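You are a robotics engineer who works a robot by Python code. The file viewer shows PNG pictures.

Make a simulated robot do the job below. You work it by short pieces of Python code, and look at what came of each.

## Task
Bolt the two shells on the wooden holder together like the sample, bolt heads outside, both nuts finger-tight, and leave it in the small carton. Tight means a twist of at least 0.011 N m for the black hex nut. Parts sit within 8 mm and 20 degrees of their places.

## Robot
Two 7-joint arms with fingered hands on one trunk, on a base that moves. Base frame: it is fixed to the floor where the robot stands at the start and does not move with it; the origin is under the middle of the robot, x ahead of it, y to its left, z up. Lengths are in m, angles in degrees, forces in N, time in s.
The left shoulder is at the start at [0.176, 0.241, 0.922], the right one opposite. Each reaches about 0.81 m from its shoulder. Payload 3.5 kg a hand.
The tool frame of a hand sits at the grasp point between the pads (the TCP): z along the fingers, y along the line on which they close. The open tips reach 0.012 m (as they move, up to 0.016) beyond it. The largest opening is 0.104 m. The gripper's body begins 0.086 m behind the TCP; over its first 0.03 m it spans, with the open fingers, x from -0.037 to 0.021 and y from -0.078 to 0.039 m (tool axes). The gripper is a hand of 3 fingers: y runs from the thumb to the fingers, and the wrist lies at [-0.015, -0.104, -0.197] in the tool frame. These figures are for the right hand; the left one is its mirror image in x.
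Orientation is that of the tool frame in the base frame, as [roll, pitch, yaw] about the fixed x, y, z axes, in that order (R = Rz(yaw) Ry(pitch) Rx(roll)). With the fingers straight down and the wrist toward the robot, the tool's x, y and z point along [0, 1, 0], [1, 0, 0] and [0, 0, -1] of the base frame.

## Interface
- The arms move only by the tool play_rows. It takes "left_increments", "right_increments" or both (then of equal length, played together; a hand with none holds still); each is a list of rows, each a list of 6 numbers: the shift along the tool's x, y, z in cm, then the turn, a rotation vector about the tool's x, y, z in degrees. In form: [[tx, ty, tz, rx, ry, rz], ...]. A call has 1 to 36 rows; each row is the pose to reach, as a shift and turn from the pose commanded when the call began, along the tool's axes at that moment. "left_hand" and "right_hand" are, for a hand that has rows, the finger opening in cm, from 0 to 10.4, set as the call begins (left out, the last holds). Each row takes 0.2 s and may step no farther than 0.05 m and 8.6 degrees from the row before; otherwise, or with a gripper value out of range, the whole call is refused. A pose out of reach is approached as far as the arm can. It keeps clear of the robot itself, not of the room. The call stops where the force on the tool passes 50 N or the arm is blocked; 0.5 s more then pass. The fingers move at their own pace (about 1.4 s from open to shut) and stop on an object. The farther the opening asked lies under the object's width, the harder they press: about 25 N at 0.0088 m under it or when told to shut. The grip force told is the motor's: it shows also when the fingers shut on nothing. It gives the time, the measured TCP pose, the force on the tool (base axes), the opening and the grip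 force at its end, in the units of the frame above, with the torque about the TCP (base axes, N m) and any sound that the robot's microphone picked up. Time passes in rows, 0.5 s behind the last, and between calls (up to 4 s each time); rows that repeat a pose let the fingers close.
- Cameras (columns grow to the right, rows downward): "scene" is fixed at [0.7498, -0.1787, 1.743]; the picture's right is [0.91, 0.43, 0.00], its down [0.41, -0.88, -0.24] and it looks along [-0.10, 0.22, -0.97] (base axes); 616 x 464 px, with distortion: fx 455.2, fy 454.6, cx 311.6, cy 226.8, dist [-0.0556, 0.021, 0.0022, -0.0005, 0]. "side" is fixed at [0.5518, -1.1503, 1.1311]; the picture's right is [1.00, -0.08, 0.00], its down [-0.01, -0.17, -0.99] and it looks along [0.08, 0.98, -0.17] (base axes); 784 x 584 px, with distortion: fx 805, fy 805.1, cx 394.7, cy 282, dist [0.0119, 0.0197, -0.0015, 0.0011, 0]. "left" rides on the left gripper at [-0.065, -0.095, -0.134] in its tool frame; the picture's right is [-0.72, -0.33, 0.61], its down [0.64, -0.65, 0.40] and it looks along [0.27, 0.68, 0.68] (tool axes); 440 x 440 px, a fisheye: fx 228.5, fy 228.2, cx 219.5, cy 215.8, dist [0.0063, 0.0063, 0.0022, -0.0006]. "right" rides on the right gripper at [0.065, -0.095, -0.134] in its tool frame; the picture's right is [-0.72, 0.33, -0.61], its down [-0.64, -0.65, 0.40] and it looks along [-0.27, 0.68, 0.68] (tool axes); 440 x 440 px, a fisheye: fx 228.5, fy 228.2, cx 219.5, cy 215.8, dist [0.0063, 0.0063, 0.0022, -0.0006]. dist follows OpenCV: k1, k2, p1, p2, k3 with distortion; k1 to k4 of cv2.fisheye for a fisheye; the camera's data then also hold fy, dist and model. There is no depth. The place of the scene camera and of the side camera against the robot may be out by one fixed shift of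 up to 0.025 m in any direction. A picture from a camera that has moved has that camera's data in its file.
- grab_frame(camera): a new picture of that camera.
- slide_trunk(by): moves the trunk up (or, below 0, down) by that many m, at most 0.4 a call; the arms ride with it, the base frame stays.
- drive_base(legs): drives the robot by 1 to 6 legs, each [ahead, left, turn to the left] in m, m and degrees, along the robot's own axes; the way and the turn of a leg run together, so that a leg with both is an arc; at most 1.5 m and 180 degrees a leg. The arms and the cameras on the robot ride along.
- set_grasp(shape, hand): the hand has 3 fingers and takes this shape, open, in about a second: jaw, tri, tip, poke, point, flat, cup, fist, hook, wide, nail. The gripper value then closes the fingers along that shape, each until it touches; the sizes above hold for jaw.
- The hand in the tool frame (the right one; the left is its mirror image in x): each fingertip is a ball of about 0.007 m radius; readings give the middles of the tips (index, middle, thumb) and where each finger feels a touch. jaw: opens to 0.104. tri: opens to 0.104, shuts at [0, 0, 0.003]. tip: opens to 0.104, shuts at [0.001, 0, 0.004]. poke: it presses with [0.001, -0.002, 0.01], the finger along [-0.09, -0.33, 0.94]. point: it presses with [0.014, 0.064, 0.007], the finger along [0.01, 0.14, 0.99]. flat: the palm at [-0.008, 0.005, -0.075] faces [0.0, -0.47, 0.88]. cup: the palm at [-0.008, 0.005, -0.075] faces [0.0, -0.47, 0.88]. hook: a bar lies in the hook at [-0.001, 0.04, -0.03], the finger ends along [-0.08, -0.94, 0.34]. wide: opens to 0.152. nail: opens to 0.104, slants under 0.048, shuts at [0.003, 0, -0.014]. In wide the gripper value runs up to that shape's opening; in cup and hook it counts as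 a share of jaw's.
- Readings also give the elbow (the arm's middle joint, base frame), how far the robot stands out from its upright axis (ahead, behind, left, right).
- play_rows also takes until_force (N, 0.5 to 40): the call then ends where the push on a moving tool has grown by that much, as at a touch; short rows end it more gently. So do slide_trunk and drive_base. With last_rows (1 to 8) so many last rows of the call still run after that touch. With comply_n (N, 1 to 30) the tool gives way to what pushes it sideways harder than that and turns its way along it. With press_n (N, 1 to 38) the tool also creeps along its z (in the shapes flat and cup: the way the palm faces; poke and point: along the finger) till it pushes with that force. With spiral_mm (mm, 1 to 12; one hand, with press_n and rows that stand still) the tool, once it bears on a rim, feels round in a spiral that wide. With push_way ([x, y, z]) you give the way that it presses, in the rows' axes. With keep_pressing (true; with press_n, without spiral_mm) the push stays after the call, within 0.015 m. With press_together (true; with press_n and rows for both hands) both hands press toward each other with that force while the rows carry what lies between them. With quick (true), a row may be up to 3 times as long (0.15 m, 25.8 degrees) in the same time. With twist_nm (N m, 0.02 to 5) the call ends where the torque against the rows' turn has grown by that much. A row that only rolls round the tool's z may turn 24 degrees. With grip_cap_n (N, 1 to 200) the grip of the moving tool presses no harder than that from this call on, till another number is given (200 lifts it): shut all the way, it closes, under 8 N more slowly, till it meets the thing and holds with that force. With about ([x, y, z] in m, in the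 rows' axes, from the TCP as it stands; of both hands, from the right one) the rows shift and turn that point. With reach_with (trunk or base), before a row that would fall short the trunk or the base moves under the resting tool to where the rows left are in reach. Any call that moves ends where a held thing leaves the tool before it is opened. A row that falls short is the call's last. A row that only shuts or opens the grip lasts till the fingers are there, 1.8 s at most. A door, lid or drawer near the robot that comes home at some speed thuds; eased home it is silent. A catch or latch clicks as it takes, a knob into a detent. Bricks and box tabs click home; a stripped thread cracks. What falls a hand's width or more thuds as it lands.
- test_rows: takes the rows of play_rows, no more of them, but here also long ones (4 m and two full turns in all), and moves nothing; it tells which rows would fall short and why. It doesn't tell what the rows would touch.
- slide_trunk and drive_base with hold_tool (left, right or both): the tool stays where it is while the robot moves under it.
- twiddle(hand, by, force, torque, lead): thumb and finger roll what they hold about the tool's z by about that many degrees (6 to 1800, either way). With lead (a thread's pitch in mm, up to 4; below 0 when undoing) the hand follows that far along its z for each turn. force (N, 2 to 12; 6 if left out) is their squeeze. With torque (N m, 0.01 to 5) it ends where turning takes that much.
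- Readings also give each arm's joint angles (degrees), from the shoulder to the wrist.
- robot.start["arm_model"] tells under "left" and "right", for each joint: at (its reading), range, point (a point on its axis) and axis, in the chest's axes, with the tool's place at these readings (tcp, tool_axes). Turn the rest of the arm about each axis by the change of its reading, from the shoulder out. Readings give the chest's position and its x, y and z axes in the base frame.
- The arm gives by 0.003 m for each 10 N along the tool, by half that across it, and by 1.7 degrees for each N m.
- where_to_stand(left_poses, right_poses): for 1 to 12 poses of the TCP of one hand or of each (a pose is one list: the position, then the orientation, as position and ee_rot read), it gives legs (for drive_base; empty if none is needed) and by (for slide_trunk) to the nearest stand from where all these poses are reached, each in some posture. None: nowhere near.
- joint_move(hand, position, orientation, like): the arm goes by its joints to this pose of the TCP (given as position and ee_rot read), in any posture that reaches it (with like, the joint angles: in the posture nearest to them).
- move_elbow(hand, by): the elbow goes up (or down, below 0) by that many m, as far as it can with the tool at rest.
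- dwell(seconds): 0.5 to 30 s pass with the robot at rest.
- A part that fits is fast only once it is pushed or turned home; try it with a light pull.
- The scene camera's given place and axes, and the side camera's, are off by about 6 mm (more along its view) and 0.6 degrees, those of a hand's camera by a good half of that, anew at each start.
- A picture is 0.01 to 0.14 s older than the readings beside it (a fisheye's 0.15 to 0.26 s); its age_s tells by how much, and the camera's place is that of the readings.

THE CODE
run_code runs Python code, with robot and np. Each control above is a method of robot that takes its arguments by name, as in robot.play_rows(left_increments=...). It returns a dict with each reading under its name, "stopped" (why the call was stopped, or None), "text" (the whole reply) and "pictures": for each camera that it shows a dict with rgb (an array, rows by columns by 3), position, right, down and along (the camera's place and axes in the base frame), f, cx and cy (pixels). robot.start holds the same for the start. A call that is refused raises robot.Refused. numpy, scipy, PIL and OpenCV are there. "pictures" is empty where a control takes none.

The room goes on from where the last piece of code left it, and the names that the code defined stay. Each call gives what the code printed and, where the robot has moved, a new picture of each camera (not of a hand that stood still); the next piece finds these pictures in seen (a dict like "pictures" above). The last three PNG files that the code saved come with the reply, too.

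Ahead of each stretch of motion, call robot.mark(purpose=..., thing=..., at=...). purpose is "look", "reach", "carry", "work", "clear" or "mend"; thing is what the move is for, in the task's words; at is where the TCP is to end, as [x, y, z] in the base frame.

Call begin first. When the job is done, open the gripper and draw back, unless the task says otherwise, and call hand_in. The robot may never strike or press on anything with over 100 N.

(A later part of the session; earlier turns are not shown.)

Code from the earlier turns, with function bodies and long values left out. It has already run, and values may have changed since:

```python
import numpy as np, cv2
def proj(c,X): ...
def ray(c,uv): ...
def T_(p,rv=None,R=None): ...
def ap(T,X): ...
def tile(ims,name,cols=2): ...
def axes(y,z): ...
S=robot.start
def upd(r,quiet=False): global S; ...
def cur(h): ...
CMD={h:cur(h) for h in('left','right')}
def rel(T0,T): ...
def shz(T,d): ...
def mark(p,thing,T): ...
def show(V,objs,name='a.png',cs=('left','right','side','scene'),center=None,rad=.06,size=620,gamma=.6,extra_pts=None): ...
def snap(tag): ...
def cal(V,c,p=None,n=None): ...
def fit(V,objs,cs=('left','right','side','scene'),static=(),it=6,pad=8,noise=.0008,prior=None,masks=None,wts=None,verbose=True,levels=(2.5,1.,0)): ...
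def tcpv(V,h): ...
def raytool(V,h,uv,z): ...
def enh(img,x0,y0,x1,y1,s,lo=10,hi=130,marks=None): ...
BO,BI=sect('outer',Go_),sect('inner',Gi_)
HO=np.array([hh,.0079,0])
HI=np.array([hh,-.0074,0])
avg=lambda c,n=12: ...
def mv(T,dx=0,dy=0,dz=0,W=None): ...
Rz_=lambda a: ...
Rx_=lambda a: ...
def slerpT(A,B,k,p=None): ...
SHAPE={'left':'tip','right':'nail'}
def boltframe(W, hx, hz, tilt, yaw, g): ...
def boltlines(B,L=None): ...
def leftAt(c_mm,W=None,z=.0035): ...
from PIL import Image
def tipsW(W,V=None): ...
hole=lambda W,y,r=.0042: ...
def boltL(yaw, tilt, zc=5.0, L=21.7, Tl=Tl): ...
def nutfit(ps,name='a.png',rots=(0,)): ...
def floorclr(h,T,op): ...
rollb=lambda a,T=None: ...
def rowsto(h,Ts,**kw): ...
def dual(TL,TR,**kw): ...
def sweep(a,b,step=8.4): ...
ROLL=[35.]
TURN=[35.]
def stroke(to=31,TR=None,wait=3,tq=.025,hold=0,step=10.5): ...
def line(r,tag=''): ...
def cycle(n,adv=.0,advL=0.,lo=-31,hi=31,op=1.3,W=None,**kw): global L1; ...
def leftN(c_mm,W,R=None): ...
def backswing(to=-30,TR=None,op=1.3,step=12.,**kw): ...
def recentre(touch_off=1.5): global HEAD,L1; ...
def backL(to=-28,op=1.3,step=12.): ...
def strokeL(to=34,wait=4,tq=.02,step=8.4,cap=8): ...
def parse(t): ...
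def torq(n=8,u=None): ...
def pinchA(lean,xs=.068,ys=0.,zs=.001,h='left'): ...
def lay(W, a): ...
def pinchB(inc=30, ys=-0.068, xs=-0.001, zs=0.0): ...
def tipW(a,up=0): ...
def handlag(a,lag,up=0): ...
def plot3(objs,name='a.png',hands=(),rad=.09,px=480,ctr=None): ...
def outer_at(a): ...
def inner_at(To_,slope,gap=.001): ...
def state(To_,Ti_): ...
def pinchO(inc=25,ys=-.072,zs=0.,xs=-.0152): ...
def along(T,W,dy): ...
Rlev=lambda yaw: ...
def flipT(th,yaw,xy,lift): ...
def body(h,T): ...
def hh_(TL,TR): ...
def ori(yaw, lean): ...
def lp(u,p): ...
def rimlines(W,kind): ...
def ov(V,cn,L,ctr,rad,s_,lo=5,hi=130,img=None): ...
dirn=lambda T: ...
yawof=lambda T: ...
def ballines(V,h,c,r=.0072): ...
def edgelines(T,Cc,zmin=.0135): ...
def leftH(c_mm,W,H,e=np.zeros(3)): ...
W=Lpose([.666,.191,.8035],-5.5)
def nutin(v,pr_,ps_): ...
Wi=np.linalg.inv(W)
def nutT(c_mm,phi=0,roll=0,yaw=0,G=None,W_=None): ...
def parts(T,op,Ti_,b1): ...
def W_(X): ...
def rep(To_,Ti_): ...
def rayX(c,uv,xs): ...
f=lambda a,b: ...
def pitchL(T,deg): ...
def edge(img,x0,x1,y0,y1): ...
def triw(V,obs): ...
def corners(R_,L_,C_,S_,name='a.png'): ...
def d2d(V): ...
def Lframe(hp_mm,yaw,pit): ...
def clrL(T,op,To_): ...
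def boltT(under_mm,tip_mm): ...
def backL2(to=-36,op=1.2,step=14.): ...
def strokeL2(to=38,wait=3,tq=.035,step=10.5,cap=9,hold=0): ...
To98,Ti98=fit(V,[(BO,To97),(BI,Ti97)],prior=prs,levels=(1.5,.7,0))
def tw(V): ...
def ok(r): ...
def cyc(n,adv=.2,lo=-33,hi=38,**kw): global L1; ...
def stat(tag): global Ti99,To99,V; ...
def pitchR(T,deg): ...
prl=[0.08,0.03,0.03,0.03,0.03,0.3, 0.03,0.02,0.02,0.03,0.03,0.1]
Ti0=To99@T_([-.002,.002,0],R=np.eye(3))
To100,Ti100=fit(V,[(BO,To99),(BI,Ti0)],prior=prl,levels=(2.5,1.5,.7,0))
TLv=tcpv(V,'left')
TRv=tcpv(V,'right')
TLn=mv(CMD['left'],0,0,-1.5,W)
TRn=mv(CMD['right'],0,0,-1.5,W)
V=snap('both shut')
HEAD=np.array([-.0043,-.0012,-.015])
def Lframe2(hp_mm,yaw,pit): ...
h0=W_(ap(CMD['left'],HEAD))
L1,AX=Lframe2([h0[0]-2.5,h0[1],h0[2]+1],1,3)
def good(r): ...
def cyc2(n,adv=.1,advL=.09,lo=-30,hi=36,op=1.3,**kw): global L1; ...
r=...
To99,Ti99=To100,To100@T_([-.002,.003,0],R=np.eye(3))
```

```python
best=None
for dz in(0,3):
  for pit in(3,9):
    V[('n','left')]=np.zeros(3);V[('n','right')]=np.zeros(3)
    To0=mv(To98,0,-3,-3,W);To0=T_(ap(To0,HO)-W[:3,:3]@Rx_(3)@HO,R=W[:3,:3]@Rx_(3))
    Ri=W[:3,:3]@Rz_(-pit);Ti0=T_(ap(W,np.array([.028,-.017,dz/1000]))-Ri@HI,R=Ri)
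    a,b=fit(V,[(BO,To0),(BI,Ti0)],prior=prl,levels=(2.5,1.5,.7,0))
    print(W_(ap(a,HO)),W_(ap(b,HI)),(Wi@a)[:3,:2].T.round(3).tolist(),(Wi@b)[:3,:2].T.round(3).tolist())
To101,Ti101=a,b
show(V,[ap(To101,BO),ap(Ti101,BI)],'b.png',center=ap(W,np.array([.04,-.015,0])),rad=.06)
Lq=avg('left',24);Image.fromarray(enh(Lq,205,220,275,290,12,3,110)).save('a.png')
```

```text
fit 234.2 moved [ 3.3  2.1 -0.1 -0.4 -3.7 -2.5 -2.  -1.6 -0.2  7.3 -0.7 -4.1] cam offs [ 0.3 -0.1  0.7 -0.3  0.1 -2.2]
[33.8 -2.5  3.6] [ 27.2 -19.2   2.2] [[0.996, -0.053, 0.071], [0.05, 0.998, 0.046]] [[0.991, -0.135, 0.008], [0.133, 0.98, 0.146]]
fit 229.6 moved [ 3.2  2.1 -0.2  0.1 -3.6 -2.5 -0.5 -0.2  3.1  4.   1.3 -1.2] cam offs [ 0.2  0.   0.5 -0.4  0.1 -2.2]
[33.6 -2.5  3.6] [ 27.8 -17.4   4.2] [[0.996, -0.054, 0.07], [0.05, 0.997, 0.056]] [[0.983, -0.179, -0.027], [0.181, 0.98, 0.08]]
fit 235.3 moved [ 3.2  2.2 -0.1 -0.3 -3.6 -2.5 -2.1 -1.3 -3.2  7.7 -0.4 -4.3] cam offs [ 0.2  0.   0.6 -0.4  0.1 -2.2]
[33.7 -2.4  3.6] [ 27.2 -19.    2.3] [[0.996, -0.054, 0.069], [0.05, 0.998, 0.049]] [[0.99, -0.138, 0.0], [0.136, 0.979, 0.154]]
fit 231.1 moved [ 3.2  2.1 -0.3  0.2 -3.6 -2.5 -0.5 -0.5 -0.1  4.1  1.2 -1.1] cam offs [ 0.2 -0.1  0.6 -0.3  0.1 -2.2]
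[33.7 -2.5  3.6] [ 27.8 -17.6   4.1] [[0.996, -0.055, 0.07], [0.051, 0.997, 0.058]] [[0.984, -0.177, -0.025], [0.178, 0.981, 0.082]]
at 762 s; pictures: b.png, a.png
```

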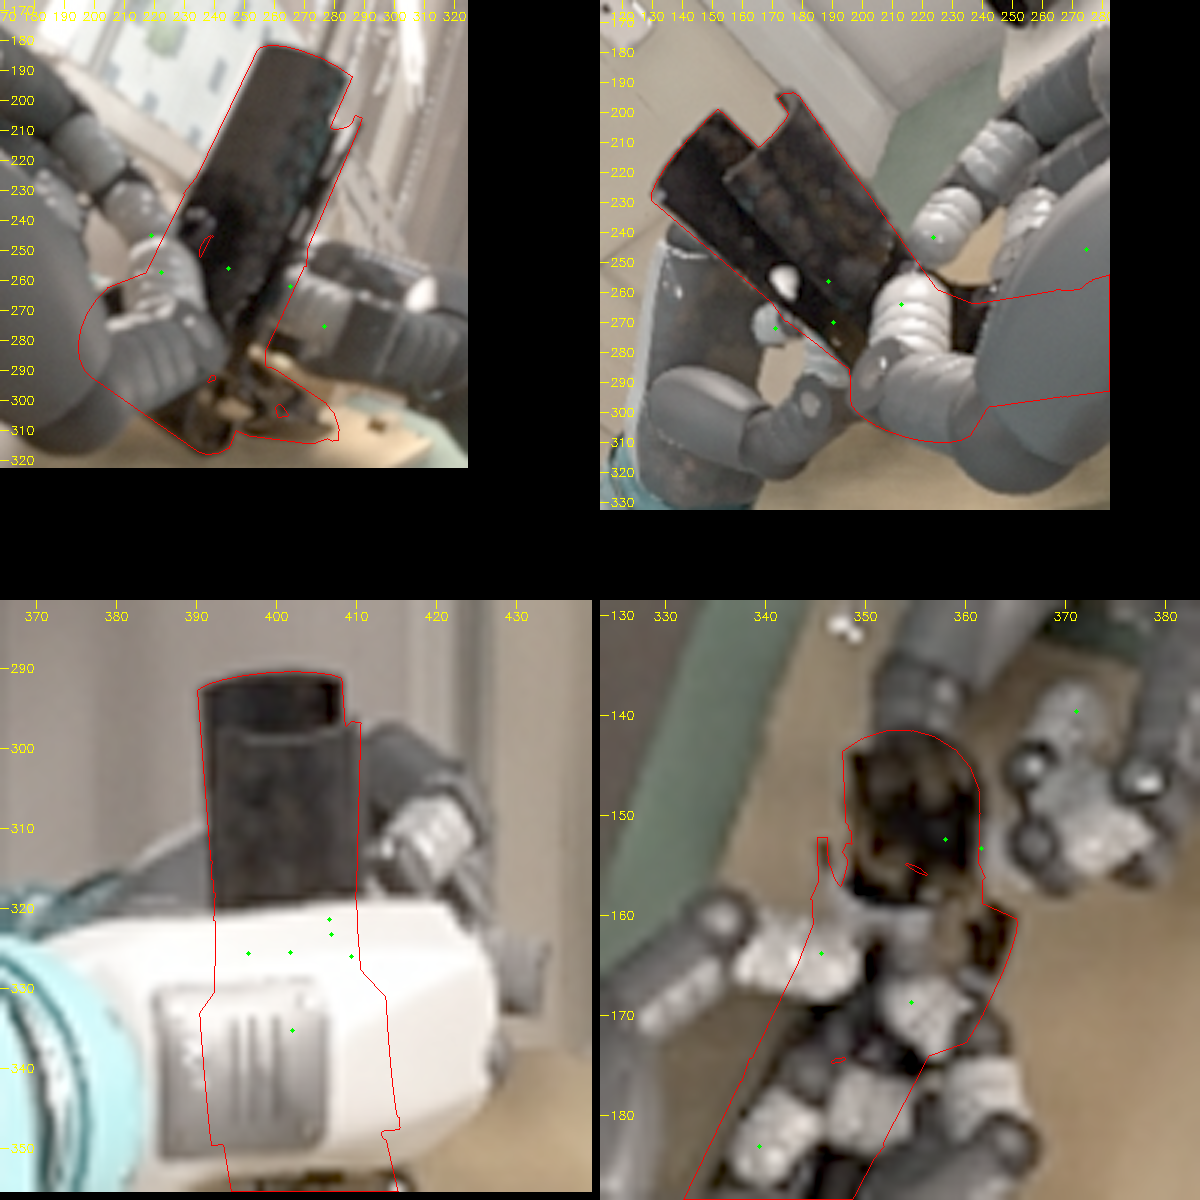

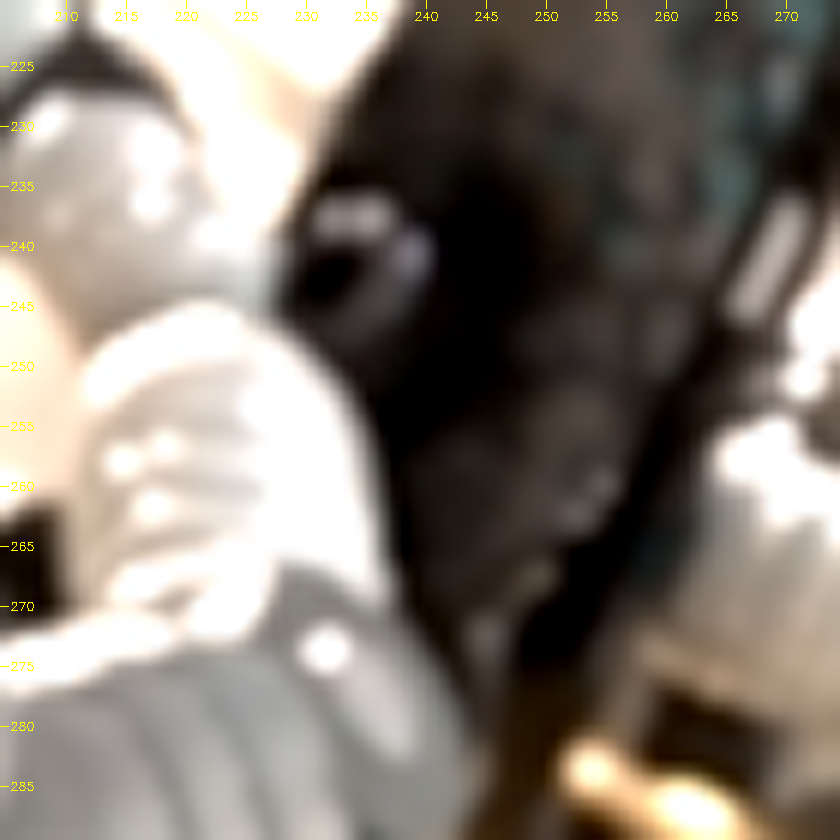

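```python
TLv=tcpv(V,'left')
for z in(-8,-10,-12,-14):
    p=raytool(V,'left',np.array([232.7,242.5]),z);print(z,p,W_(ap(TLv,p/1000)))
r=upd(robot.dwell(seconds=1.5),True);line(r);print(S['left_fingertips'],S['right_fingertips'],S['right_opening'])
print('thumb touch',W_(ap(TLv,np.array([.002,-.030,-.012]))),'in outer',(ap(np.linalg.inv(To101)@TLv,np.array([.002,-.030,-.012]))*1000).round(1))
P=BO.reshape(-1,3);Pw=W_(ap(To101,P));i=np.argsort(Pw[:,0])[:6];print(Pw[i],(P[i]*1000).round(1))
print(clrL(TLv,0,To101))
```

```text
-8 [-11.3   2.3  -8. ] [36.8  2.9  0.4]
-10 [-12.1   0.8 -10. ] [36.7  4.9  2.1]
-12 [-12.9  -0.7 -12. ] [36.5  6.8  3.9]
-14 [-13.6  -2.3 -14. ] [36.2  8.7  5.7]
 763.4 FL [0.36, 1.08, -0.23] FR [-0.64, -1.13, -0.94] g 4.1 3.9 L [None, None, [3, -29, -12]] R [[1, 4, -8], None, [3, -9, -8]]
[[-0.0037, 0.0044, -0.0141], [0.0092, -0.003, -0.0563], [-0.0019, -0.0067, -0.0148]] [[0.0028, 0.0091, -0.0136], [-0.0089, -0.0031, -0.0543], [0.0036, -0.0124, -0.0143]] 0.006
thumb touch [ 7.2  7.4 18.7] in outer [ 2.8 17.4 16.4]
[[-15.6 -89.   -4.5]
 [-15.5 -89.   -4.9]
 [-15.2 -89.3   0.1]
 [-15.1 -89.4   0.4]
 [-14.5 -88.8  -9.4]
 [-14.4 -88.8  -9.7]] [[-16.2 -81.3   0.2]
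 [-16.2 -81.3  -0.2]
 [-15.5 -81.3   4.8]
 [-15.4 -81.3   5.1]
 [-15.5 -81.3  -4.8]
 [-15.4 -81.3  -5.1]]
[3.0, 1.5, 14.8]
at 763 s; pictures: scene, side
```

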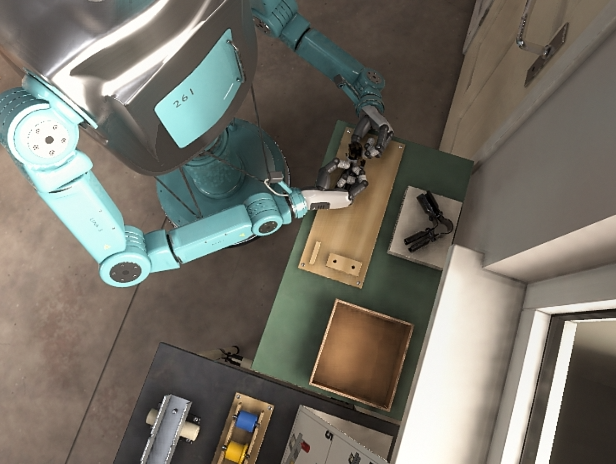

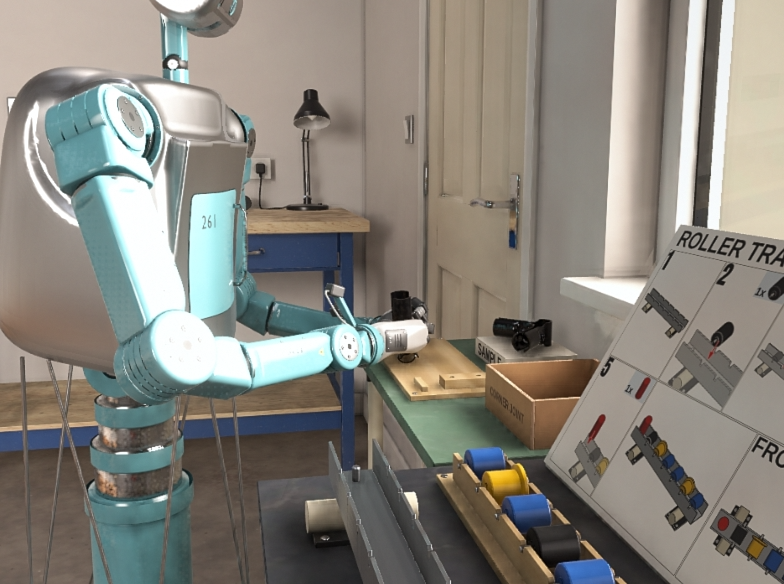

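```python
Tl0=CMD['left'].copy();Tb=mv(rollb(0),2.5,17,2.5,W)
T0=CMD['right'].copy();T1=mv(T0,-2.5,0,1.,W)
Ta=mv(Tl0,1,7,1,W)
TL=[slerpT(Tl0,Ta,.4),Ta]+[slerpT(Ta,Tb,u) for u in(.2,.42,.64,.85,1)]
TR=[T0,T0]+[slerpT(T0,T1,u) for u in(.2,.4,.6,.8,1)]
mark('mend','head of bolt 2: change to the fingertip pinch',Tb)
r=dual(TL,TR);line(r)
r=upd(robot.set_grasp(shape='tip',hand='left'),True);SHAPE['left']='tip';ROLL[0]=0;print(r['t'],r['stopped'],S['left_fingertips'],S['right_opening'],r.get('right_touch'))
V=snap('left tip');tw(V)
To0=mv(To101,-3.5,0,0,W)
To102,Ti102=fit(V,[(BO,To0),(BI,Ti101)],prior=prl,levels=(2.5,1.5,.7,0))
rep(To102,Ti102);print((Wi@To102)[:3,:2].T.round(3).tolist(),(Wi@Ti102)[:3,:2].T.round(3).tolist())
show(V,[ap(To102,BO),ap(Ti102,BI)],'b.png',center=ap(W,np.array([.04,-.015,0])),rad=.06)
Lq=avg('left',24);u=proj(cal(V,'left'),ap(To102,HO))[0].astype(int);Image.fromarray(enh(Lq,u[0]-30,u[1]-30,u[0]+30,u[1]+30,12,3,110)).save('a.png')
```

```text
STOPPED stopped in row 5 (right hand): the held thing left the tool; the commanded pose is now the measured one [('stopped in row 5 (right hand)', 'the held thing left the tool; the commanded pose is now the measured one')]
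 764.7 FL [-0.7, -0.5, 0.3] FR [0.4, -1.2, 0.3] g 3.9 3.6 L None R None
765.7 None [[-0.0002, 0.0564, 0.0024], [0.0081, -0.0032, -0.0478], [-0.0005, -0.0545, 0.0034]] 0.0002 [None, [-0.017, 0.0142, -0.0326], None]
left tip 173 left cam-cmd [-0.1  0.6 -0.4] read-cmd [0.5 0.2 0.2] rot [-0.  -0.2  0. ]
left tip 173 right cam-cmd [ 2.  -0.6  3.1] read-cmd [ 0.2 -0.8  3.1] rot [-0.   0.1 -0.2]
fit 239.2 moved [  0.4   2.7   0.5  20.5   3.7   2.6 -10.4   4.1   5.5  11.1   5.4   0.8] cam offs [-0.1  0.5  0.7 -1.3  0.  -0.9]
nut [ 27.2 -21.7   0.4] cmd [ 24.9 -21.2   1.2] read [ 28.  -22.    0.9] head [31.6 18.   0.2] outer hole [29.3 -0.7 11.1] inner hole [ 18.2 -12.7  13.2]
[[1.0, 0.015, 0.012], [-0.019, 0.893, 0.45]] [[0.982, -0.14, -0.127], [0.172, 0.938, 0.3]]
at 766 s; pictures: scene, right, left, side, b.png, a.png
```

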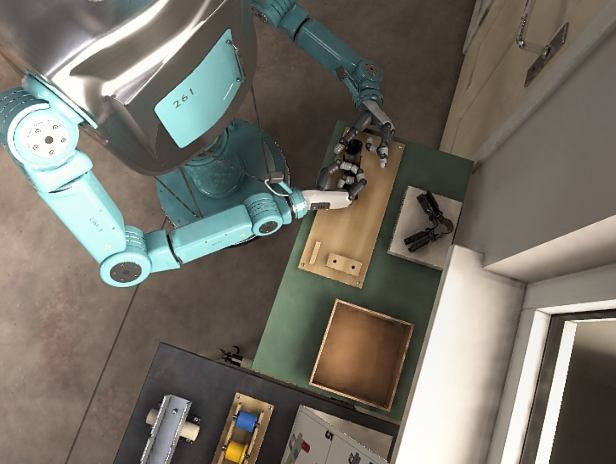

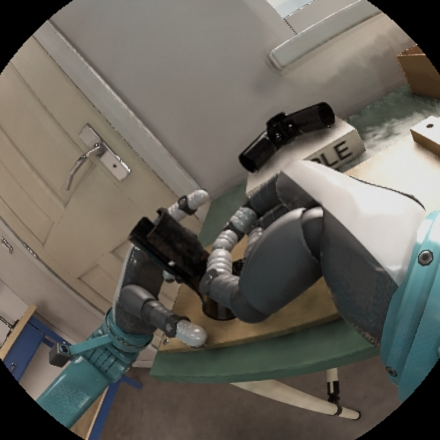

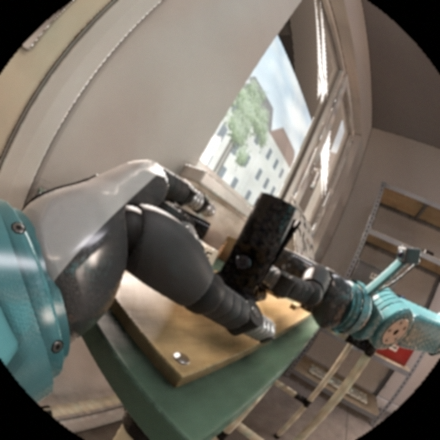

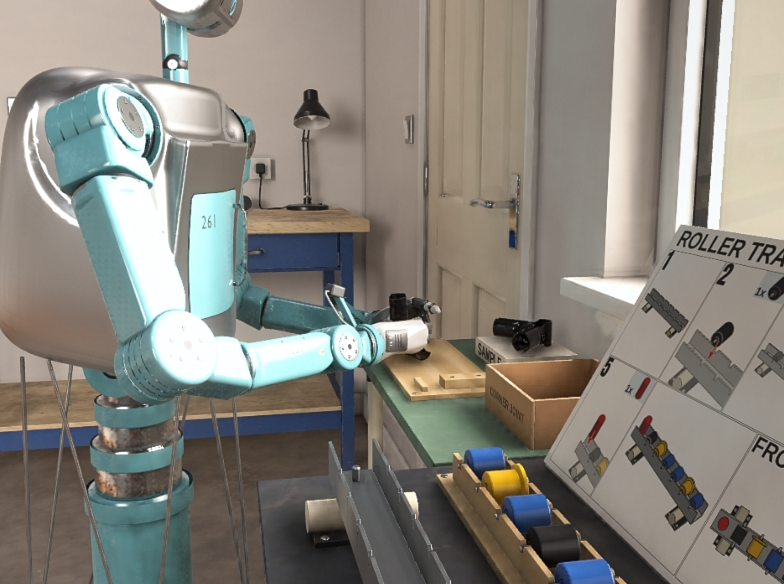

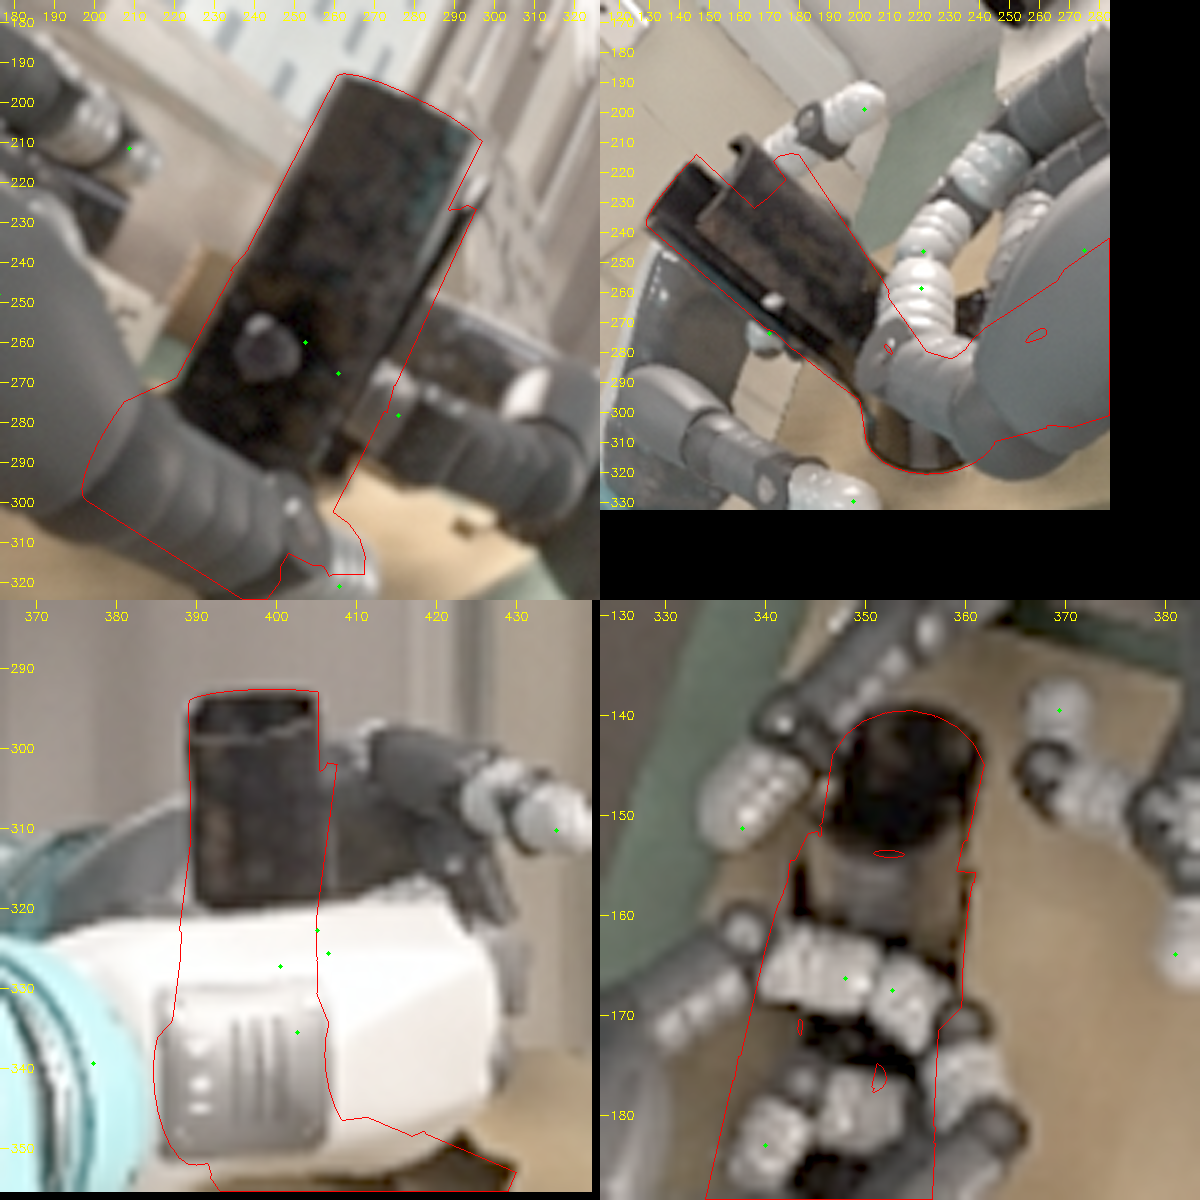

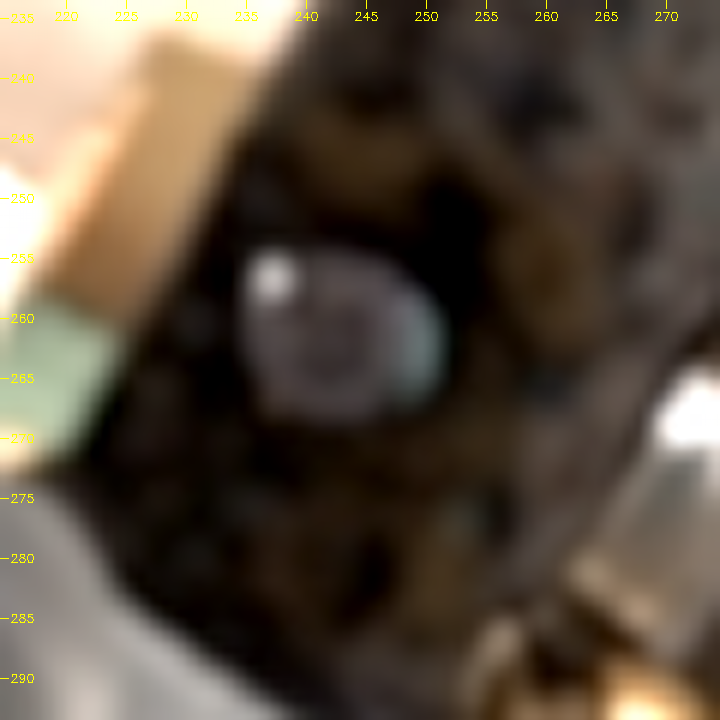

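```python
CMD['right']=cur('right');CMD['left']=cur('left')
res=[]
for pit,dy in((3,2),(8,0),(5,4)):
    Ri=To102[:3,:3]@Rz_(-pit);Ti0=T_(ap(To102,np.array([.026,-.0074+dy/1000,0]))-Ri@HI,R=Ri)
    a,b=fit(V,[(BO,To102),(BI,Ti0)],prior=prl,levels=(1.5,.7,0));res.append((a,b))
    print(W_(ap(a,HO)),W_(ap(b,HI)),(Wi@a)[:3,:2].T.round(3).tolist(),(Wi@b)[:3,:2].T.round(3).tolist())
To102,Ti102=res[0]
show(V,[ap(To102,BO),ap(Ti102,BI)],'b.png',center=ap(W,np.array([.04,-.015,0])),rad=.06)
o,d=ray(cal(V,'left'),np.array([241.6,261.7]));Oi=np.linalg.inv(To102);o2=ap(Oi,o);d2=Oi[:3,:3]@d
for y in(15,17,19,21):
    p=o2+d2*(y/1000-o2[1])/d2[1];print((p*1000).round(1),W_(ap(To102,p)))
print(S['right_touch'],W_(ap(tcpv(V,'right'),np.array(S['right_touch'][1]))))
r=upd(robot.dwell(seconds=1.),True);line(r)
```

```text
fit 207.6 moved [ 0.1 -1.3  0.1 -1.1 -0.1  0.3  3.5 -1.7  7.6 -7.3  7.1  4.1] cam offs [-0.5  0.3  0.3 -0.4 -0.3 -0.7]
[29.3 -1.7 10.3] [ 28.7 -16.2   8.4] [[1.0, 0.018, 0.017], [-0.023, 0.903, 0.43]] [[0.989, 0.097, -0.111], [-0.057, 0.946, 0.32]]
fit 210.2 moved [  0.2  -0.9  -0.1  -0.3   0.1   0.7 -11.6   2.7   8.7  -3.4   3.3  -0.9] cam offs [ 0.1  0.2  0.7 -0.5 -0.1 -0.9]
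[29.3 -1.3 10.6] [ 15.9 -14.2  12.3] [[0.999, 0.028, 0.018], [-0.033, 0.895, 0.444]] [[0.988, -0.098, -0.118], [0.136, 0.913, 0.384]]
fit 207.6 moved [ 0.1 -0.8  0.2 -0.8 -0.   0.3  1.8 -2.6  3.4 -3.7  3.1  4.1] cam offs [-0.5  0.5  0.4 -0.7 -0.  -0.9]
[29.3 -1.3 10.6] [ 27.1 -13.8   6.6] [[1.0, 0.02, 0.015], [-0.025, 0.9, 0.436]] [[0.998, 0.037, -0.049], [-0.015, 0.923, 0.385]]
[29.3 15.  -1.7] [29.8  5.4 11.9]
[29.5 17.  -1.2] [29.9  7.  13.1]
[29.8 19.  -0.7] [30.1  8.6 14.4]
[30.  21.  -0.3] [30.3 10.3 15.7]
[None, [-0.017, 0.0142, -0.0326], None] [ 12.6 -49.2 -15.8]
 767.2 FL [-0.14, -0.12, -0.05] FR [0.04, -0.77, 0.53] g 0.1 9.0 L None R None
at 767 s; pictures: scene, left, side, b.png
```

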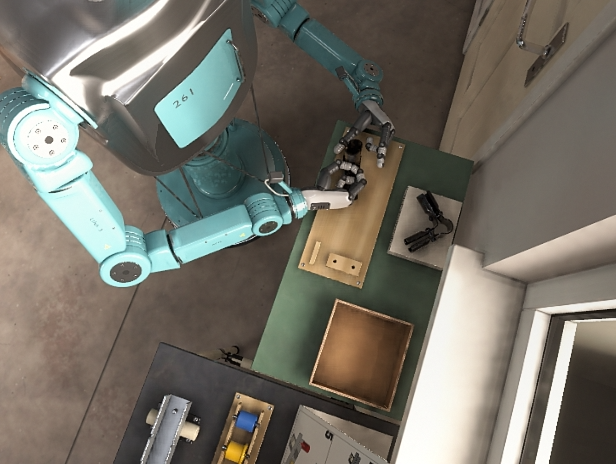

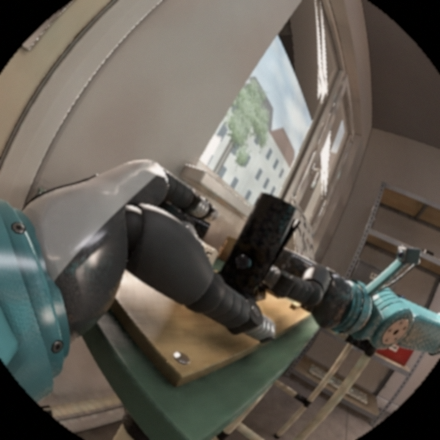

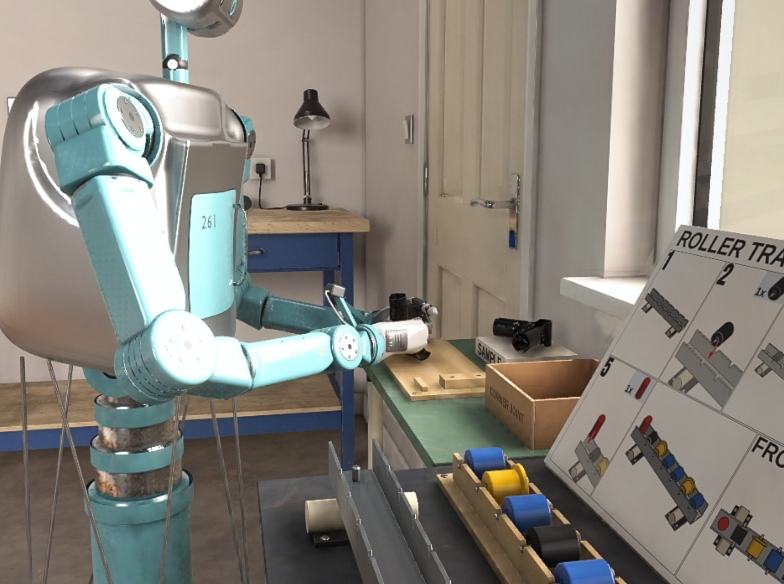

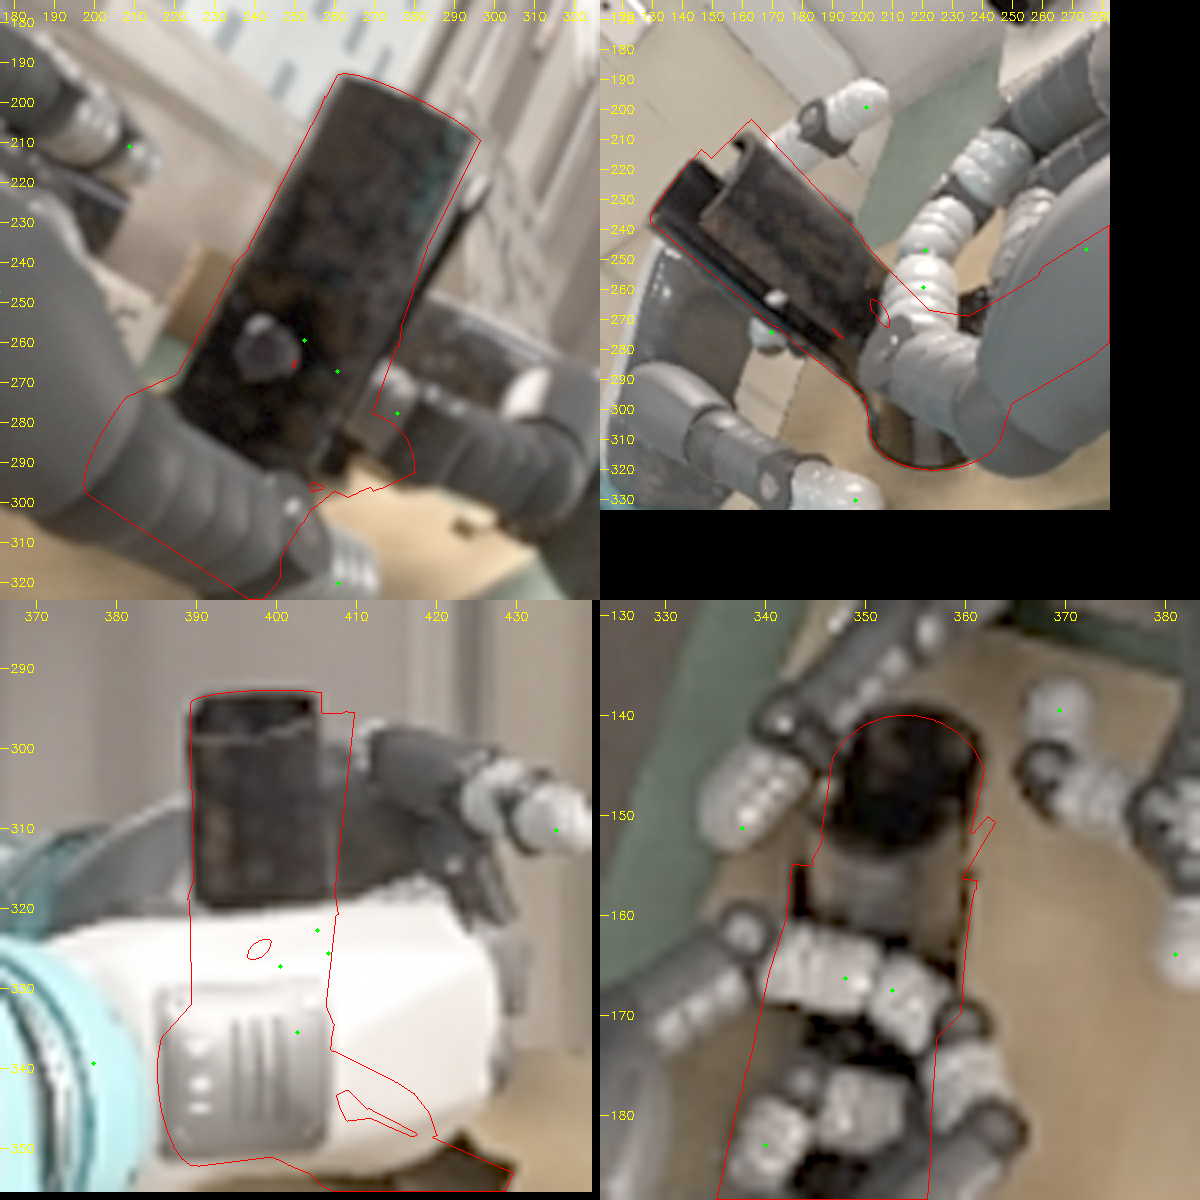

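```python
HEAD=np.array([-.0012,0,.0035])
Tg,AX=Lframe2([29.8,7.3,14.2],22,4);Tpre=shz(Tg,[0,0,-.008])
print(floorclr('left',Tg,19.),clrL(Tg,19.,To102),clrL(Tg,10.,To102),clrL(Tpre,40.,To102))
t=robot.test_rows(left_increments=[rel(CMD['left'],Tpre),rel(CMD['left'],Tg)]);print(t['text'][:200])
Tl0=CMD['left'].copy();T0=CMD['right'].copy();T1=mv(T0,1.5,-5,1,W)
us=[.08,.24,.44,.64,.82,.94,1]
mark('reach','head of bolt 2',Tg)
r=dual([slerpT(Tl0,Tpre,u) for u in us],[slerpT(T0,T1,min(1,(k+1)/3)) for k in range(len(us))],left_hand=1.9,right_hand=1.35);line(r)
V=snap('pre head tip')
To103,Ti103=fit(V,[(BO,To102),(BI,res[2][1])],prior=prl,levels=(1.5,.7,0))
rep(To103,Ti103);print((Wi@To103)[:3,:2].T.round(3).tolist(),(Wi@Ti103)[:3,:2].T.round(3).tolist())
Lq=avg('left',24);Rq=avg('right',24);Cq=avg('scene',16)
top=np.array([30.2,9.8,15.3]);nb=np.array([25,-21.5,2.]);u=(nb-top)/np.linalg.norm(nb-top);B=boltT(top+6*u,nb);nc=top+u*31.9
ims=ov(V,'right',boltlines(B,23.4),ap(W,nc/1000),24,10,3,200,img=Rq)+ov(V,'scene',boltlines(B,23.4),ap(W,nc/1000),16,15,3,120,img=Cq)+ov(V,'left',boltlines(B,23.4),B[:3,3],24,10,3,100,img=Lq)
tile(ims,'a.png',2)
```

```text
29.4 [0.9, 3.0, 31.9] [0.9, 2.6, 31.9] [12.8, 14.9, 39.5]
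every row is in reach
left fingertips at the last pose, as now bent (base frame): [[0.703, 0.215, 0.832], [0.633, 0.248, 0.826], [0.593, 0.184, 0.832]]
 769.0 FL [0.0, -0.4, -0.4] FR [-1.2, 0.4, -0.5] g 0.0 0.0 L None R None
pre head tip 174 left cam-cmd [-1.4  0.2  0.5] read-cmd [-1.7 -0.3  0.5] rot [ 0.  -0.3  0.2]
pre head tip 174 right cam-cmd [-0.7 -0.7  0. ] read-cmd [-0.1 -1.  -1.7] rot [-0.1  0.3 -0. ]
fit 248.6 moved [-0.5 -0.   0.5  1.8  0.7 -1.  -4.5 -6.7 10.6 -9.3  6.6 -1.5] cam offs [ 0.3  0.3  0.1  0.1 -0.2 -0.7]
nut [ 28.9 -28.    2.4] cmd [ 29.5 -27.    1.9] read [ 27.8 -28.    1.9] head [31.  15.1 18.4] outer hole [29.2 -2.5 11. ] inner hole [ 23.4 -23.3  10.4]
[[1.0, 0.007, -0.005], [-0.004, 0.887, 0.463]] [[0.982, 0.047, -0.183], [-0.009, 0.979, 0.206]]
at 769 s; pictures: scene, right, left, side, a.png
```

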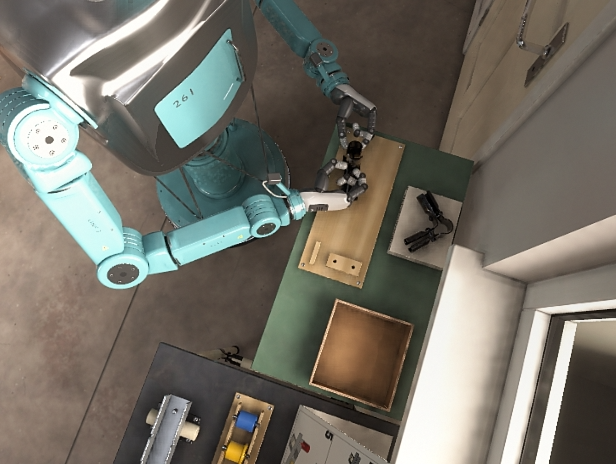

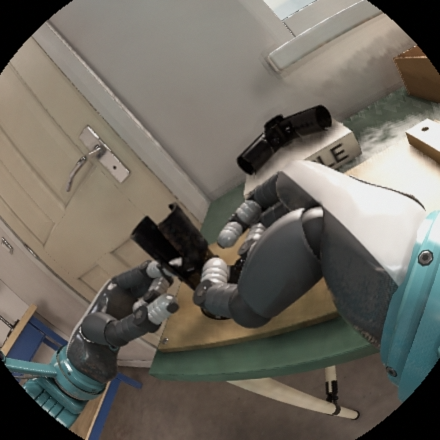

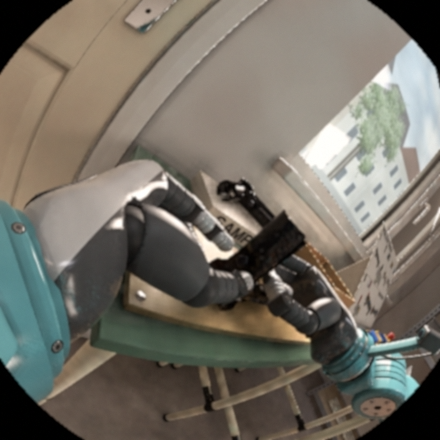

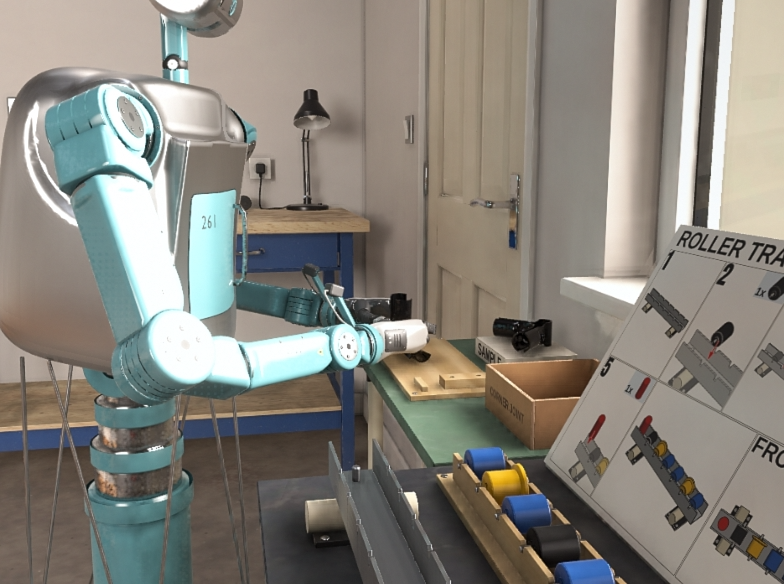

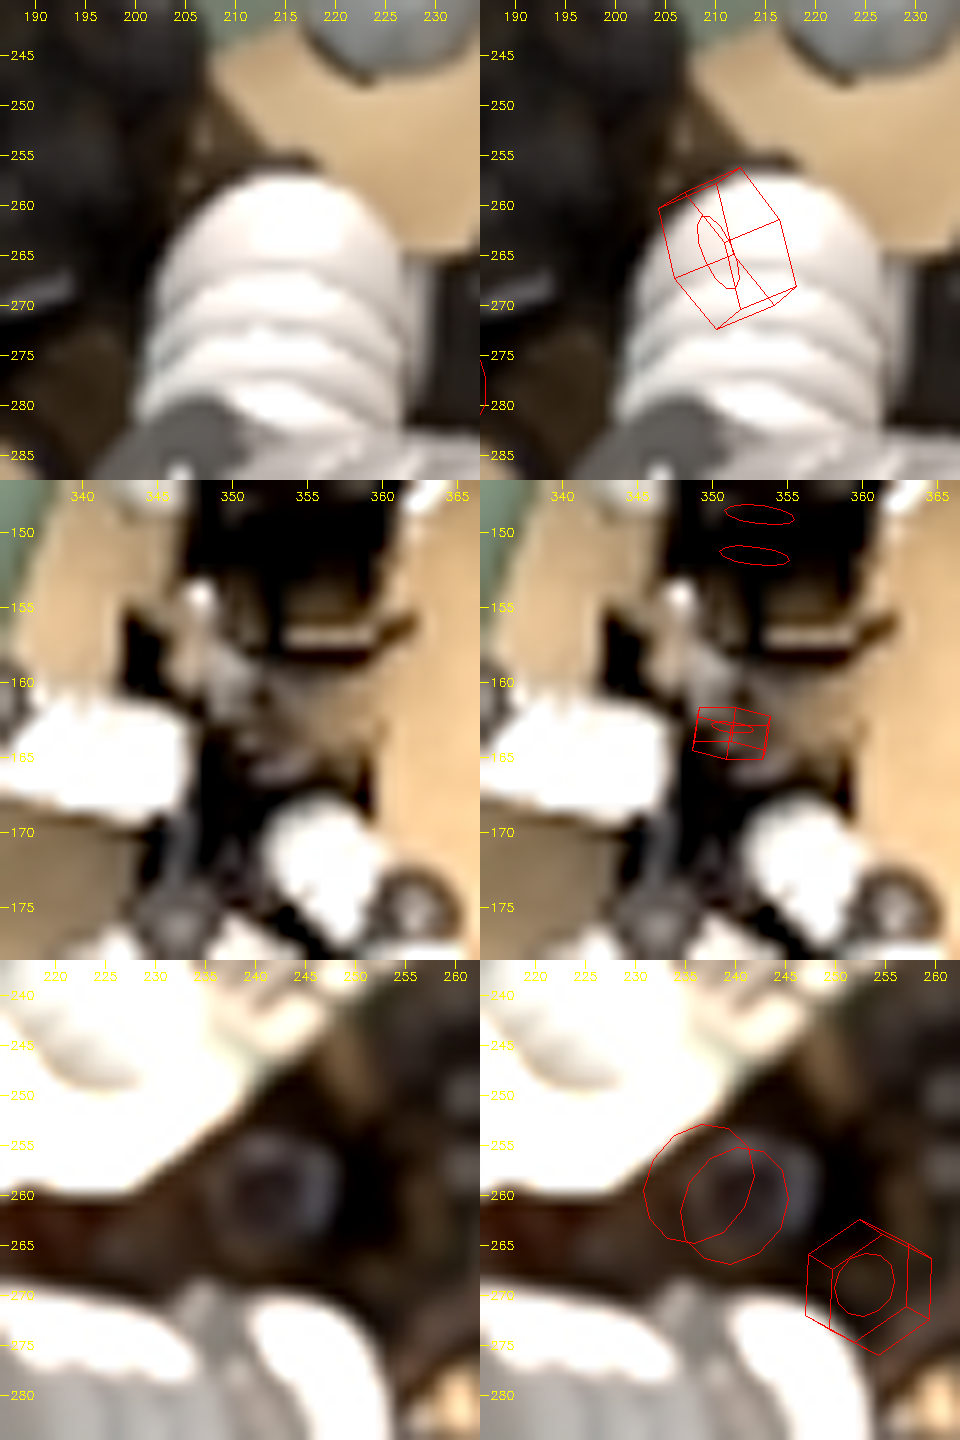

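```python
o,d=ray(cal(V,'left'),np.array([241.2,259.6]));Oi=np.linalg.inv(To103);o2=ap(Oi,o);d2=Oi[:3,:3]@d
for y in(15,16.5,18,19.5,21):
    p=o2+d2*(y/1000-o2[1])/d2[1];print((p*1000).round(1),W_(ap(To103,p)),(ap(np.linalg.inv(tcpv(V,'left')),ap(To103,p))*1000).round(1))
print(S['left_fingertips'])
```

```text
[30.6 15.  -1.5] [31.   4.6 12.9] [-2.   1.1 15.3]
[31.2 16.5 -0.7] [31.7  5.5 14.3] [-2.6  0.2 13.8]
[31.9 18.   0. ] [32.3  6.5 15.7] [-3.2 -0.8 12.4]
[32.6 19.5  0.8] [33.   7.5 17.1] [-3.7 -1.7 10.9]
[33.2 21.   1.6] [33.7  8.4 18.5] [-4.3 -2.6  9.5]
[[0.0002, 0.0146, 0.0034], [0.0089, -0.004, -0.0479], [0.0002, -0.0184, 0.0031]]
at 769 s; pictures: none, as the robot has not moved
```

```python
Tl0=CMD['left'].copy();Tg=shz(Tl0,[-.0014,0,.0125])
r=rowsto('left',[slerpT(Tl0,Tg,u) for u in(.25,.55,.8,.95,1)]);line(r)
if not r['stopped']:
    r=rowsto('left',[Tg]*5,left_hand=0,grip_cap_n=10);line(r);print(S['left_opening'])
V=snap('head tip');tw(V)
To104,Ti104=fit(V,[(BO,To103),(BI,res[2][1])],prior=prl,levels=(1.5,.7,0))
rep(To104,Ti104);print((Wi@To104)[:3,:2].T.round(3).tolist(),(Wi@Ti104)[:3,:2].T.round(3).tolist())
```

```text
t 771.0
  + left_touch : [[0.0008, 0.0155, 0.0111], None, None]
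  + right_touch : [None, None, [0.0075, -0.0098, -0.0083]]
  + left joints allow a turn about the tool's z of : [20.0, -40.0]
 771.0 FL [-0.4, 1.4, 0.1] FR [-0.3, -0.8, -0.2] g 0.1 0.1 L [[1, 16, 11], None, None] R [None, None, [8, -10, -8]]
t 773.5
  + left_mean force : [0.01, 1.03, 0.06]
  + left_touch : [[-0.0019, 0.0074, 0.0044], None, [-0.0024, -0.0007, 0.0049]]
  + right_mean force : [-0.05, -0.83, 0.05]
  + right_touch : [None, None, [0.0077, -0.0096, -0.0077]]
  + left joints allow a turn about the tool's z of : [20.0, -40.0]
 773.5 FL [0.01, 1.03, 0.06] FR [-0.05, -0.83, 0.05] g 4.2 0.1 L [[-2, 7, 4], None, [-2, -1, 5]] R [None, None, [8, -10, -8]]
0.0107
head tip 175 left cam-cmd [-1.9  0.4 -1.6] read-cmd [-0.1  0.8 -0.7] rot [ 0.  -0.1 -0. ]
head tip 175 right cam-cmd [-0.8 -1.   0.2] read-cmd [-0.2 -1.2 -1.6] rot [-0.1  0.3 -0. ]
left touch mid in W [30.1  3.4 10.9]
fit 268.3 moved [ -0.4  -3.7  -0.2  -5.6   0.3  -0.7  -4.2 -12.3  12.2 -12.3   8.1  -1. ] cam offs [ 0.8  0.4  1.1  0.1 -0.4 -1. ]
nut [ 28.6 -28.4   2.4] cmd [ 29.5 -27.    1.9] read [ 27.9 -28.2   2. ] head [30.3  3.7 13.6] outer hole [29.1 -4.9  6.9] inner hole [ 23.5 -28.8   8.6]
[[1.0, -0.003, -0.017], [0.009, 0.933, 0.36]] [[0.976, 0.06, -0.208], [-0.029, 0.988, 0.148]]
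at 774 s; pictures: scene, left, side
```

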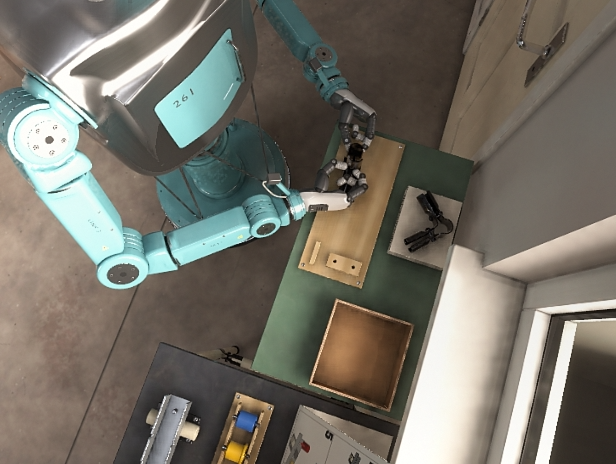

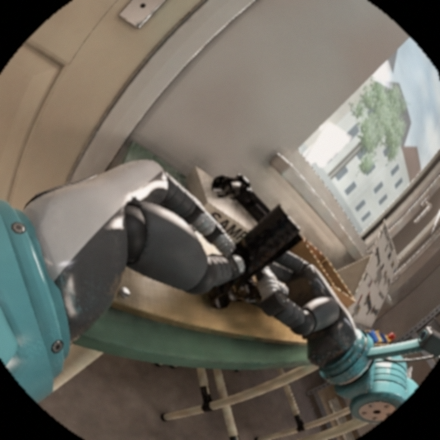

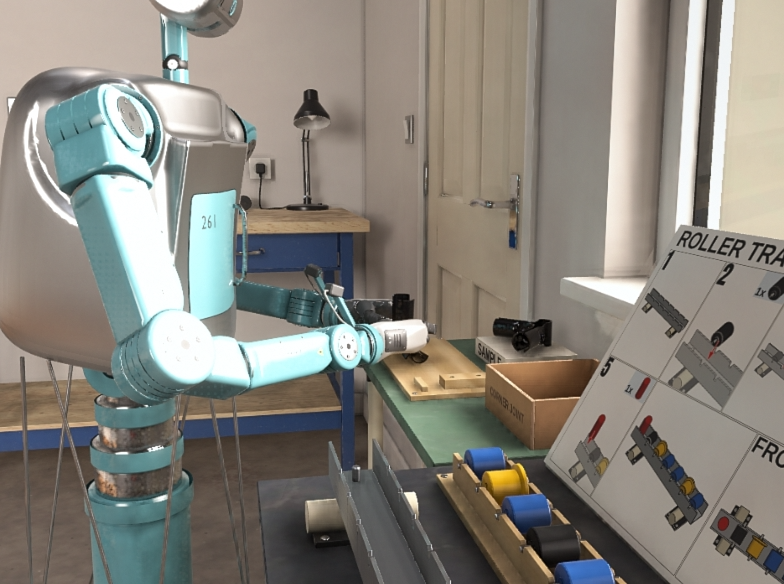

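```python
HEAD=np.array([-.0018,.002,.004])
h0=W_(ap(CMD['left'],HEAD));print(h0)
Tg,AX=Lframe2([h0[0],h0[1]+1.5,-1.5],4,4)
Tl0=CMD['left'].copy()
mark('mend','swing the assembly back in line',Tg)
def slerpP(A,B,u,P):
    T=slerpT(A,B,u);p=ap(A,P)*(1-u)+ap(B,P)*u;return T_(p-T[:3,:3]@P,R=T[:3,:3])
r=rowsto('left',[slerpP(Tl0,Tg,u,HEAD) for u in(.06,.18,.33,.5,.67,.82,.94,1)],left_hand=0);line(r);print(S['left_opening'])
V=snap('swung back');tw(V)
h=W_(ap(tcpv(V,'left'),HEAD));Ro=W[:3,:3]@Rx_(8);To0=T_(ap(W,np.array([29.3,h[1]-7.5,h[2]])/1000)-Ro@HO,R=Ro)
Ri=Ro@Rz_(-5);Ti0=T_(ap(To0,np.array([.026,-.0064,0]))-Ri@HI,R=Ri)
To105,Ti105=fit(V,[(BO,To0),(BI,Ti0)],prior=prl,levels=(2.5,1.5,.7,0))
rep(To105,Ti105);print((Wi@To105)[:3,:2].T.round(3).tolist(),(Wi@Ti105)[:3,:2].T.round(3).tolist())
show(V,[ap(To105,BO),ap(Ti105,BI)],'b.png',center=ap(W,np.array([.04,-.015,0])),rad=.06)
Rq=avg('right',24);Cq=avg('scene',16)
tile([enh(Rq,190,230,260,300,10,3,160),enh(Cq,333,150,368,185,20,3,150)],'a.png',2)
```

```text
[31.4  3.3 10.4]
t 775.6
  + left_touch : [[-0.0023, 0.0071, 0.0051], None, [-0.0008, -0.002, 0.0062]]
  + right_touch : [[0.0009, 0.0092, -0.0085], None, None]
  + left joints allow a turn about the tool's z of : [160.0, -200.0]
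 775.6 FL [-2.7, 3.7, -0.9] FR [1.2, -2.9, 0.6] g 4.9 0.1 L [[-2, 7, 5], None, [-1, -2, 6]] R [[1, 9, -8], None, None]
0.0104
swung back 176 left cam-cmd [-1.9  1.6  1. ] read-cmd [-2.1  1.3 -0.4] rot [-0.1 -0.2 -0.1]
swung back 176 right cam-cmd [ 1.6 -2.8  1.2] read-cmd [-0.2 -2.4  0.2] rot [-0.2  0.2 -0. ]
left touch mid in W [32.1  4.6 -0.1]
fit 256.3 moved [  0.8  -5.4  -1.6  -0.8  -2.1  -0.8   2.9 -19.6  13.2  -1.6   2.2   2. ] cam offs [ 0.2  0.2  0.6 -0.6 -0.  -1.5]
nut [ 29.1 -29.7   0.6] cmd [ 29.5 -27.    1.9] read [ 29.7 -29.4   1.9] head [33.   6.4  0.3] outer hole [30.4 -6.8 -1.5] inner hole [ 27.1 -36.5   8.2]
[[0.999, -0.022, 0.04], [0.017, 0.992, 0.124]] [[0.998, -0.041, -0.052], [0.046, 0.993, 0.109]]
at 776 s; pictures: scene, left, side, b.png, a.png
```

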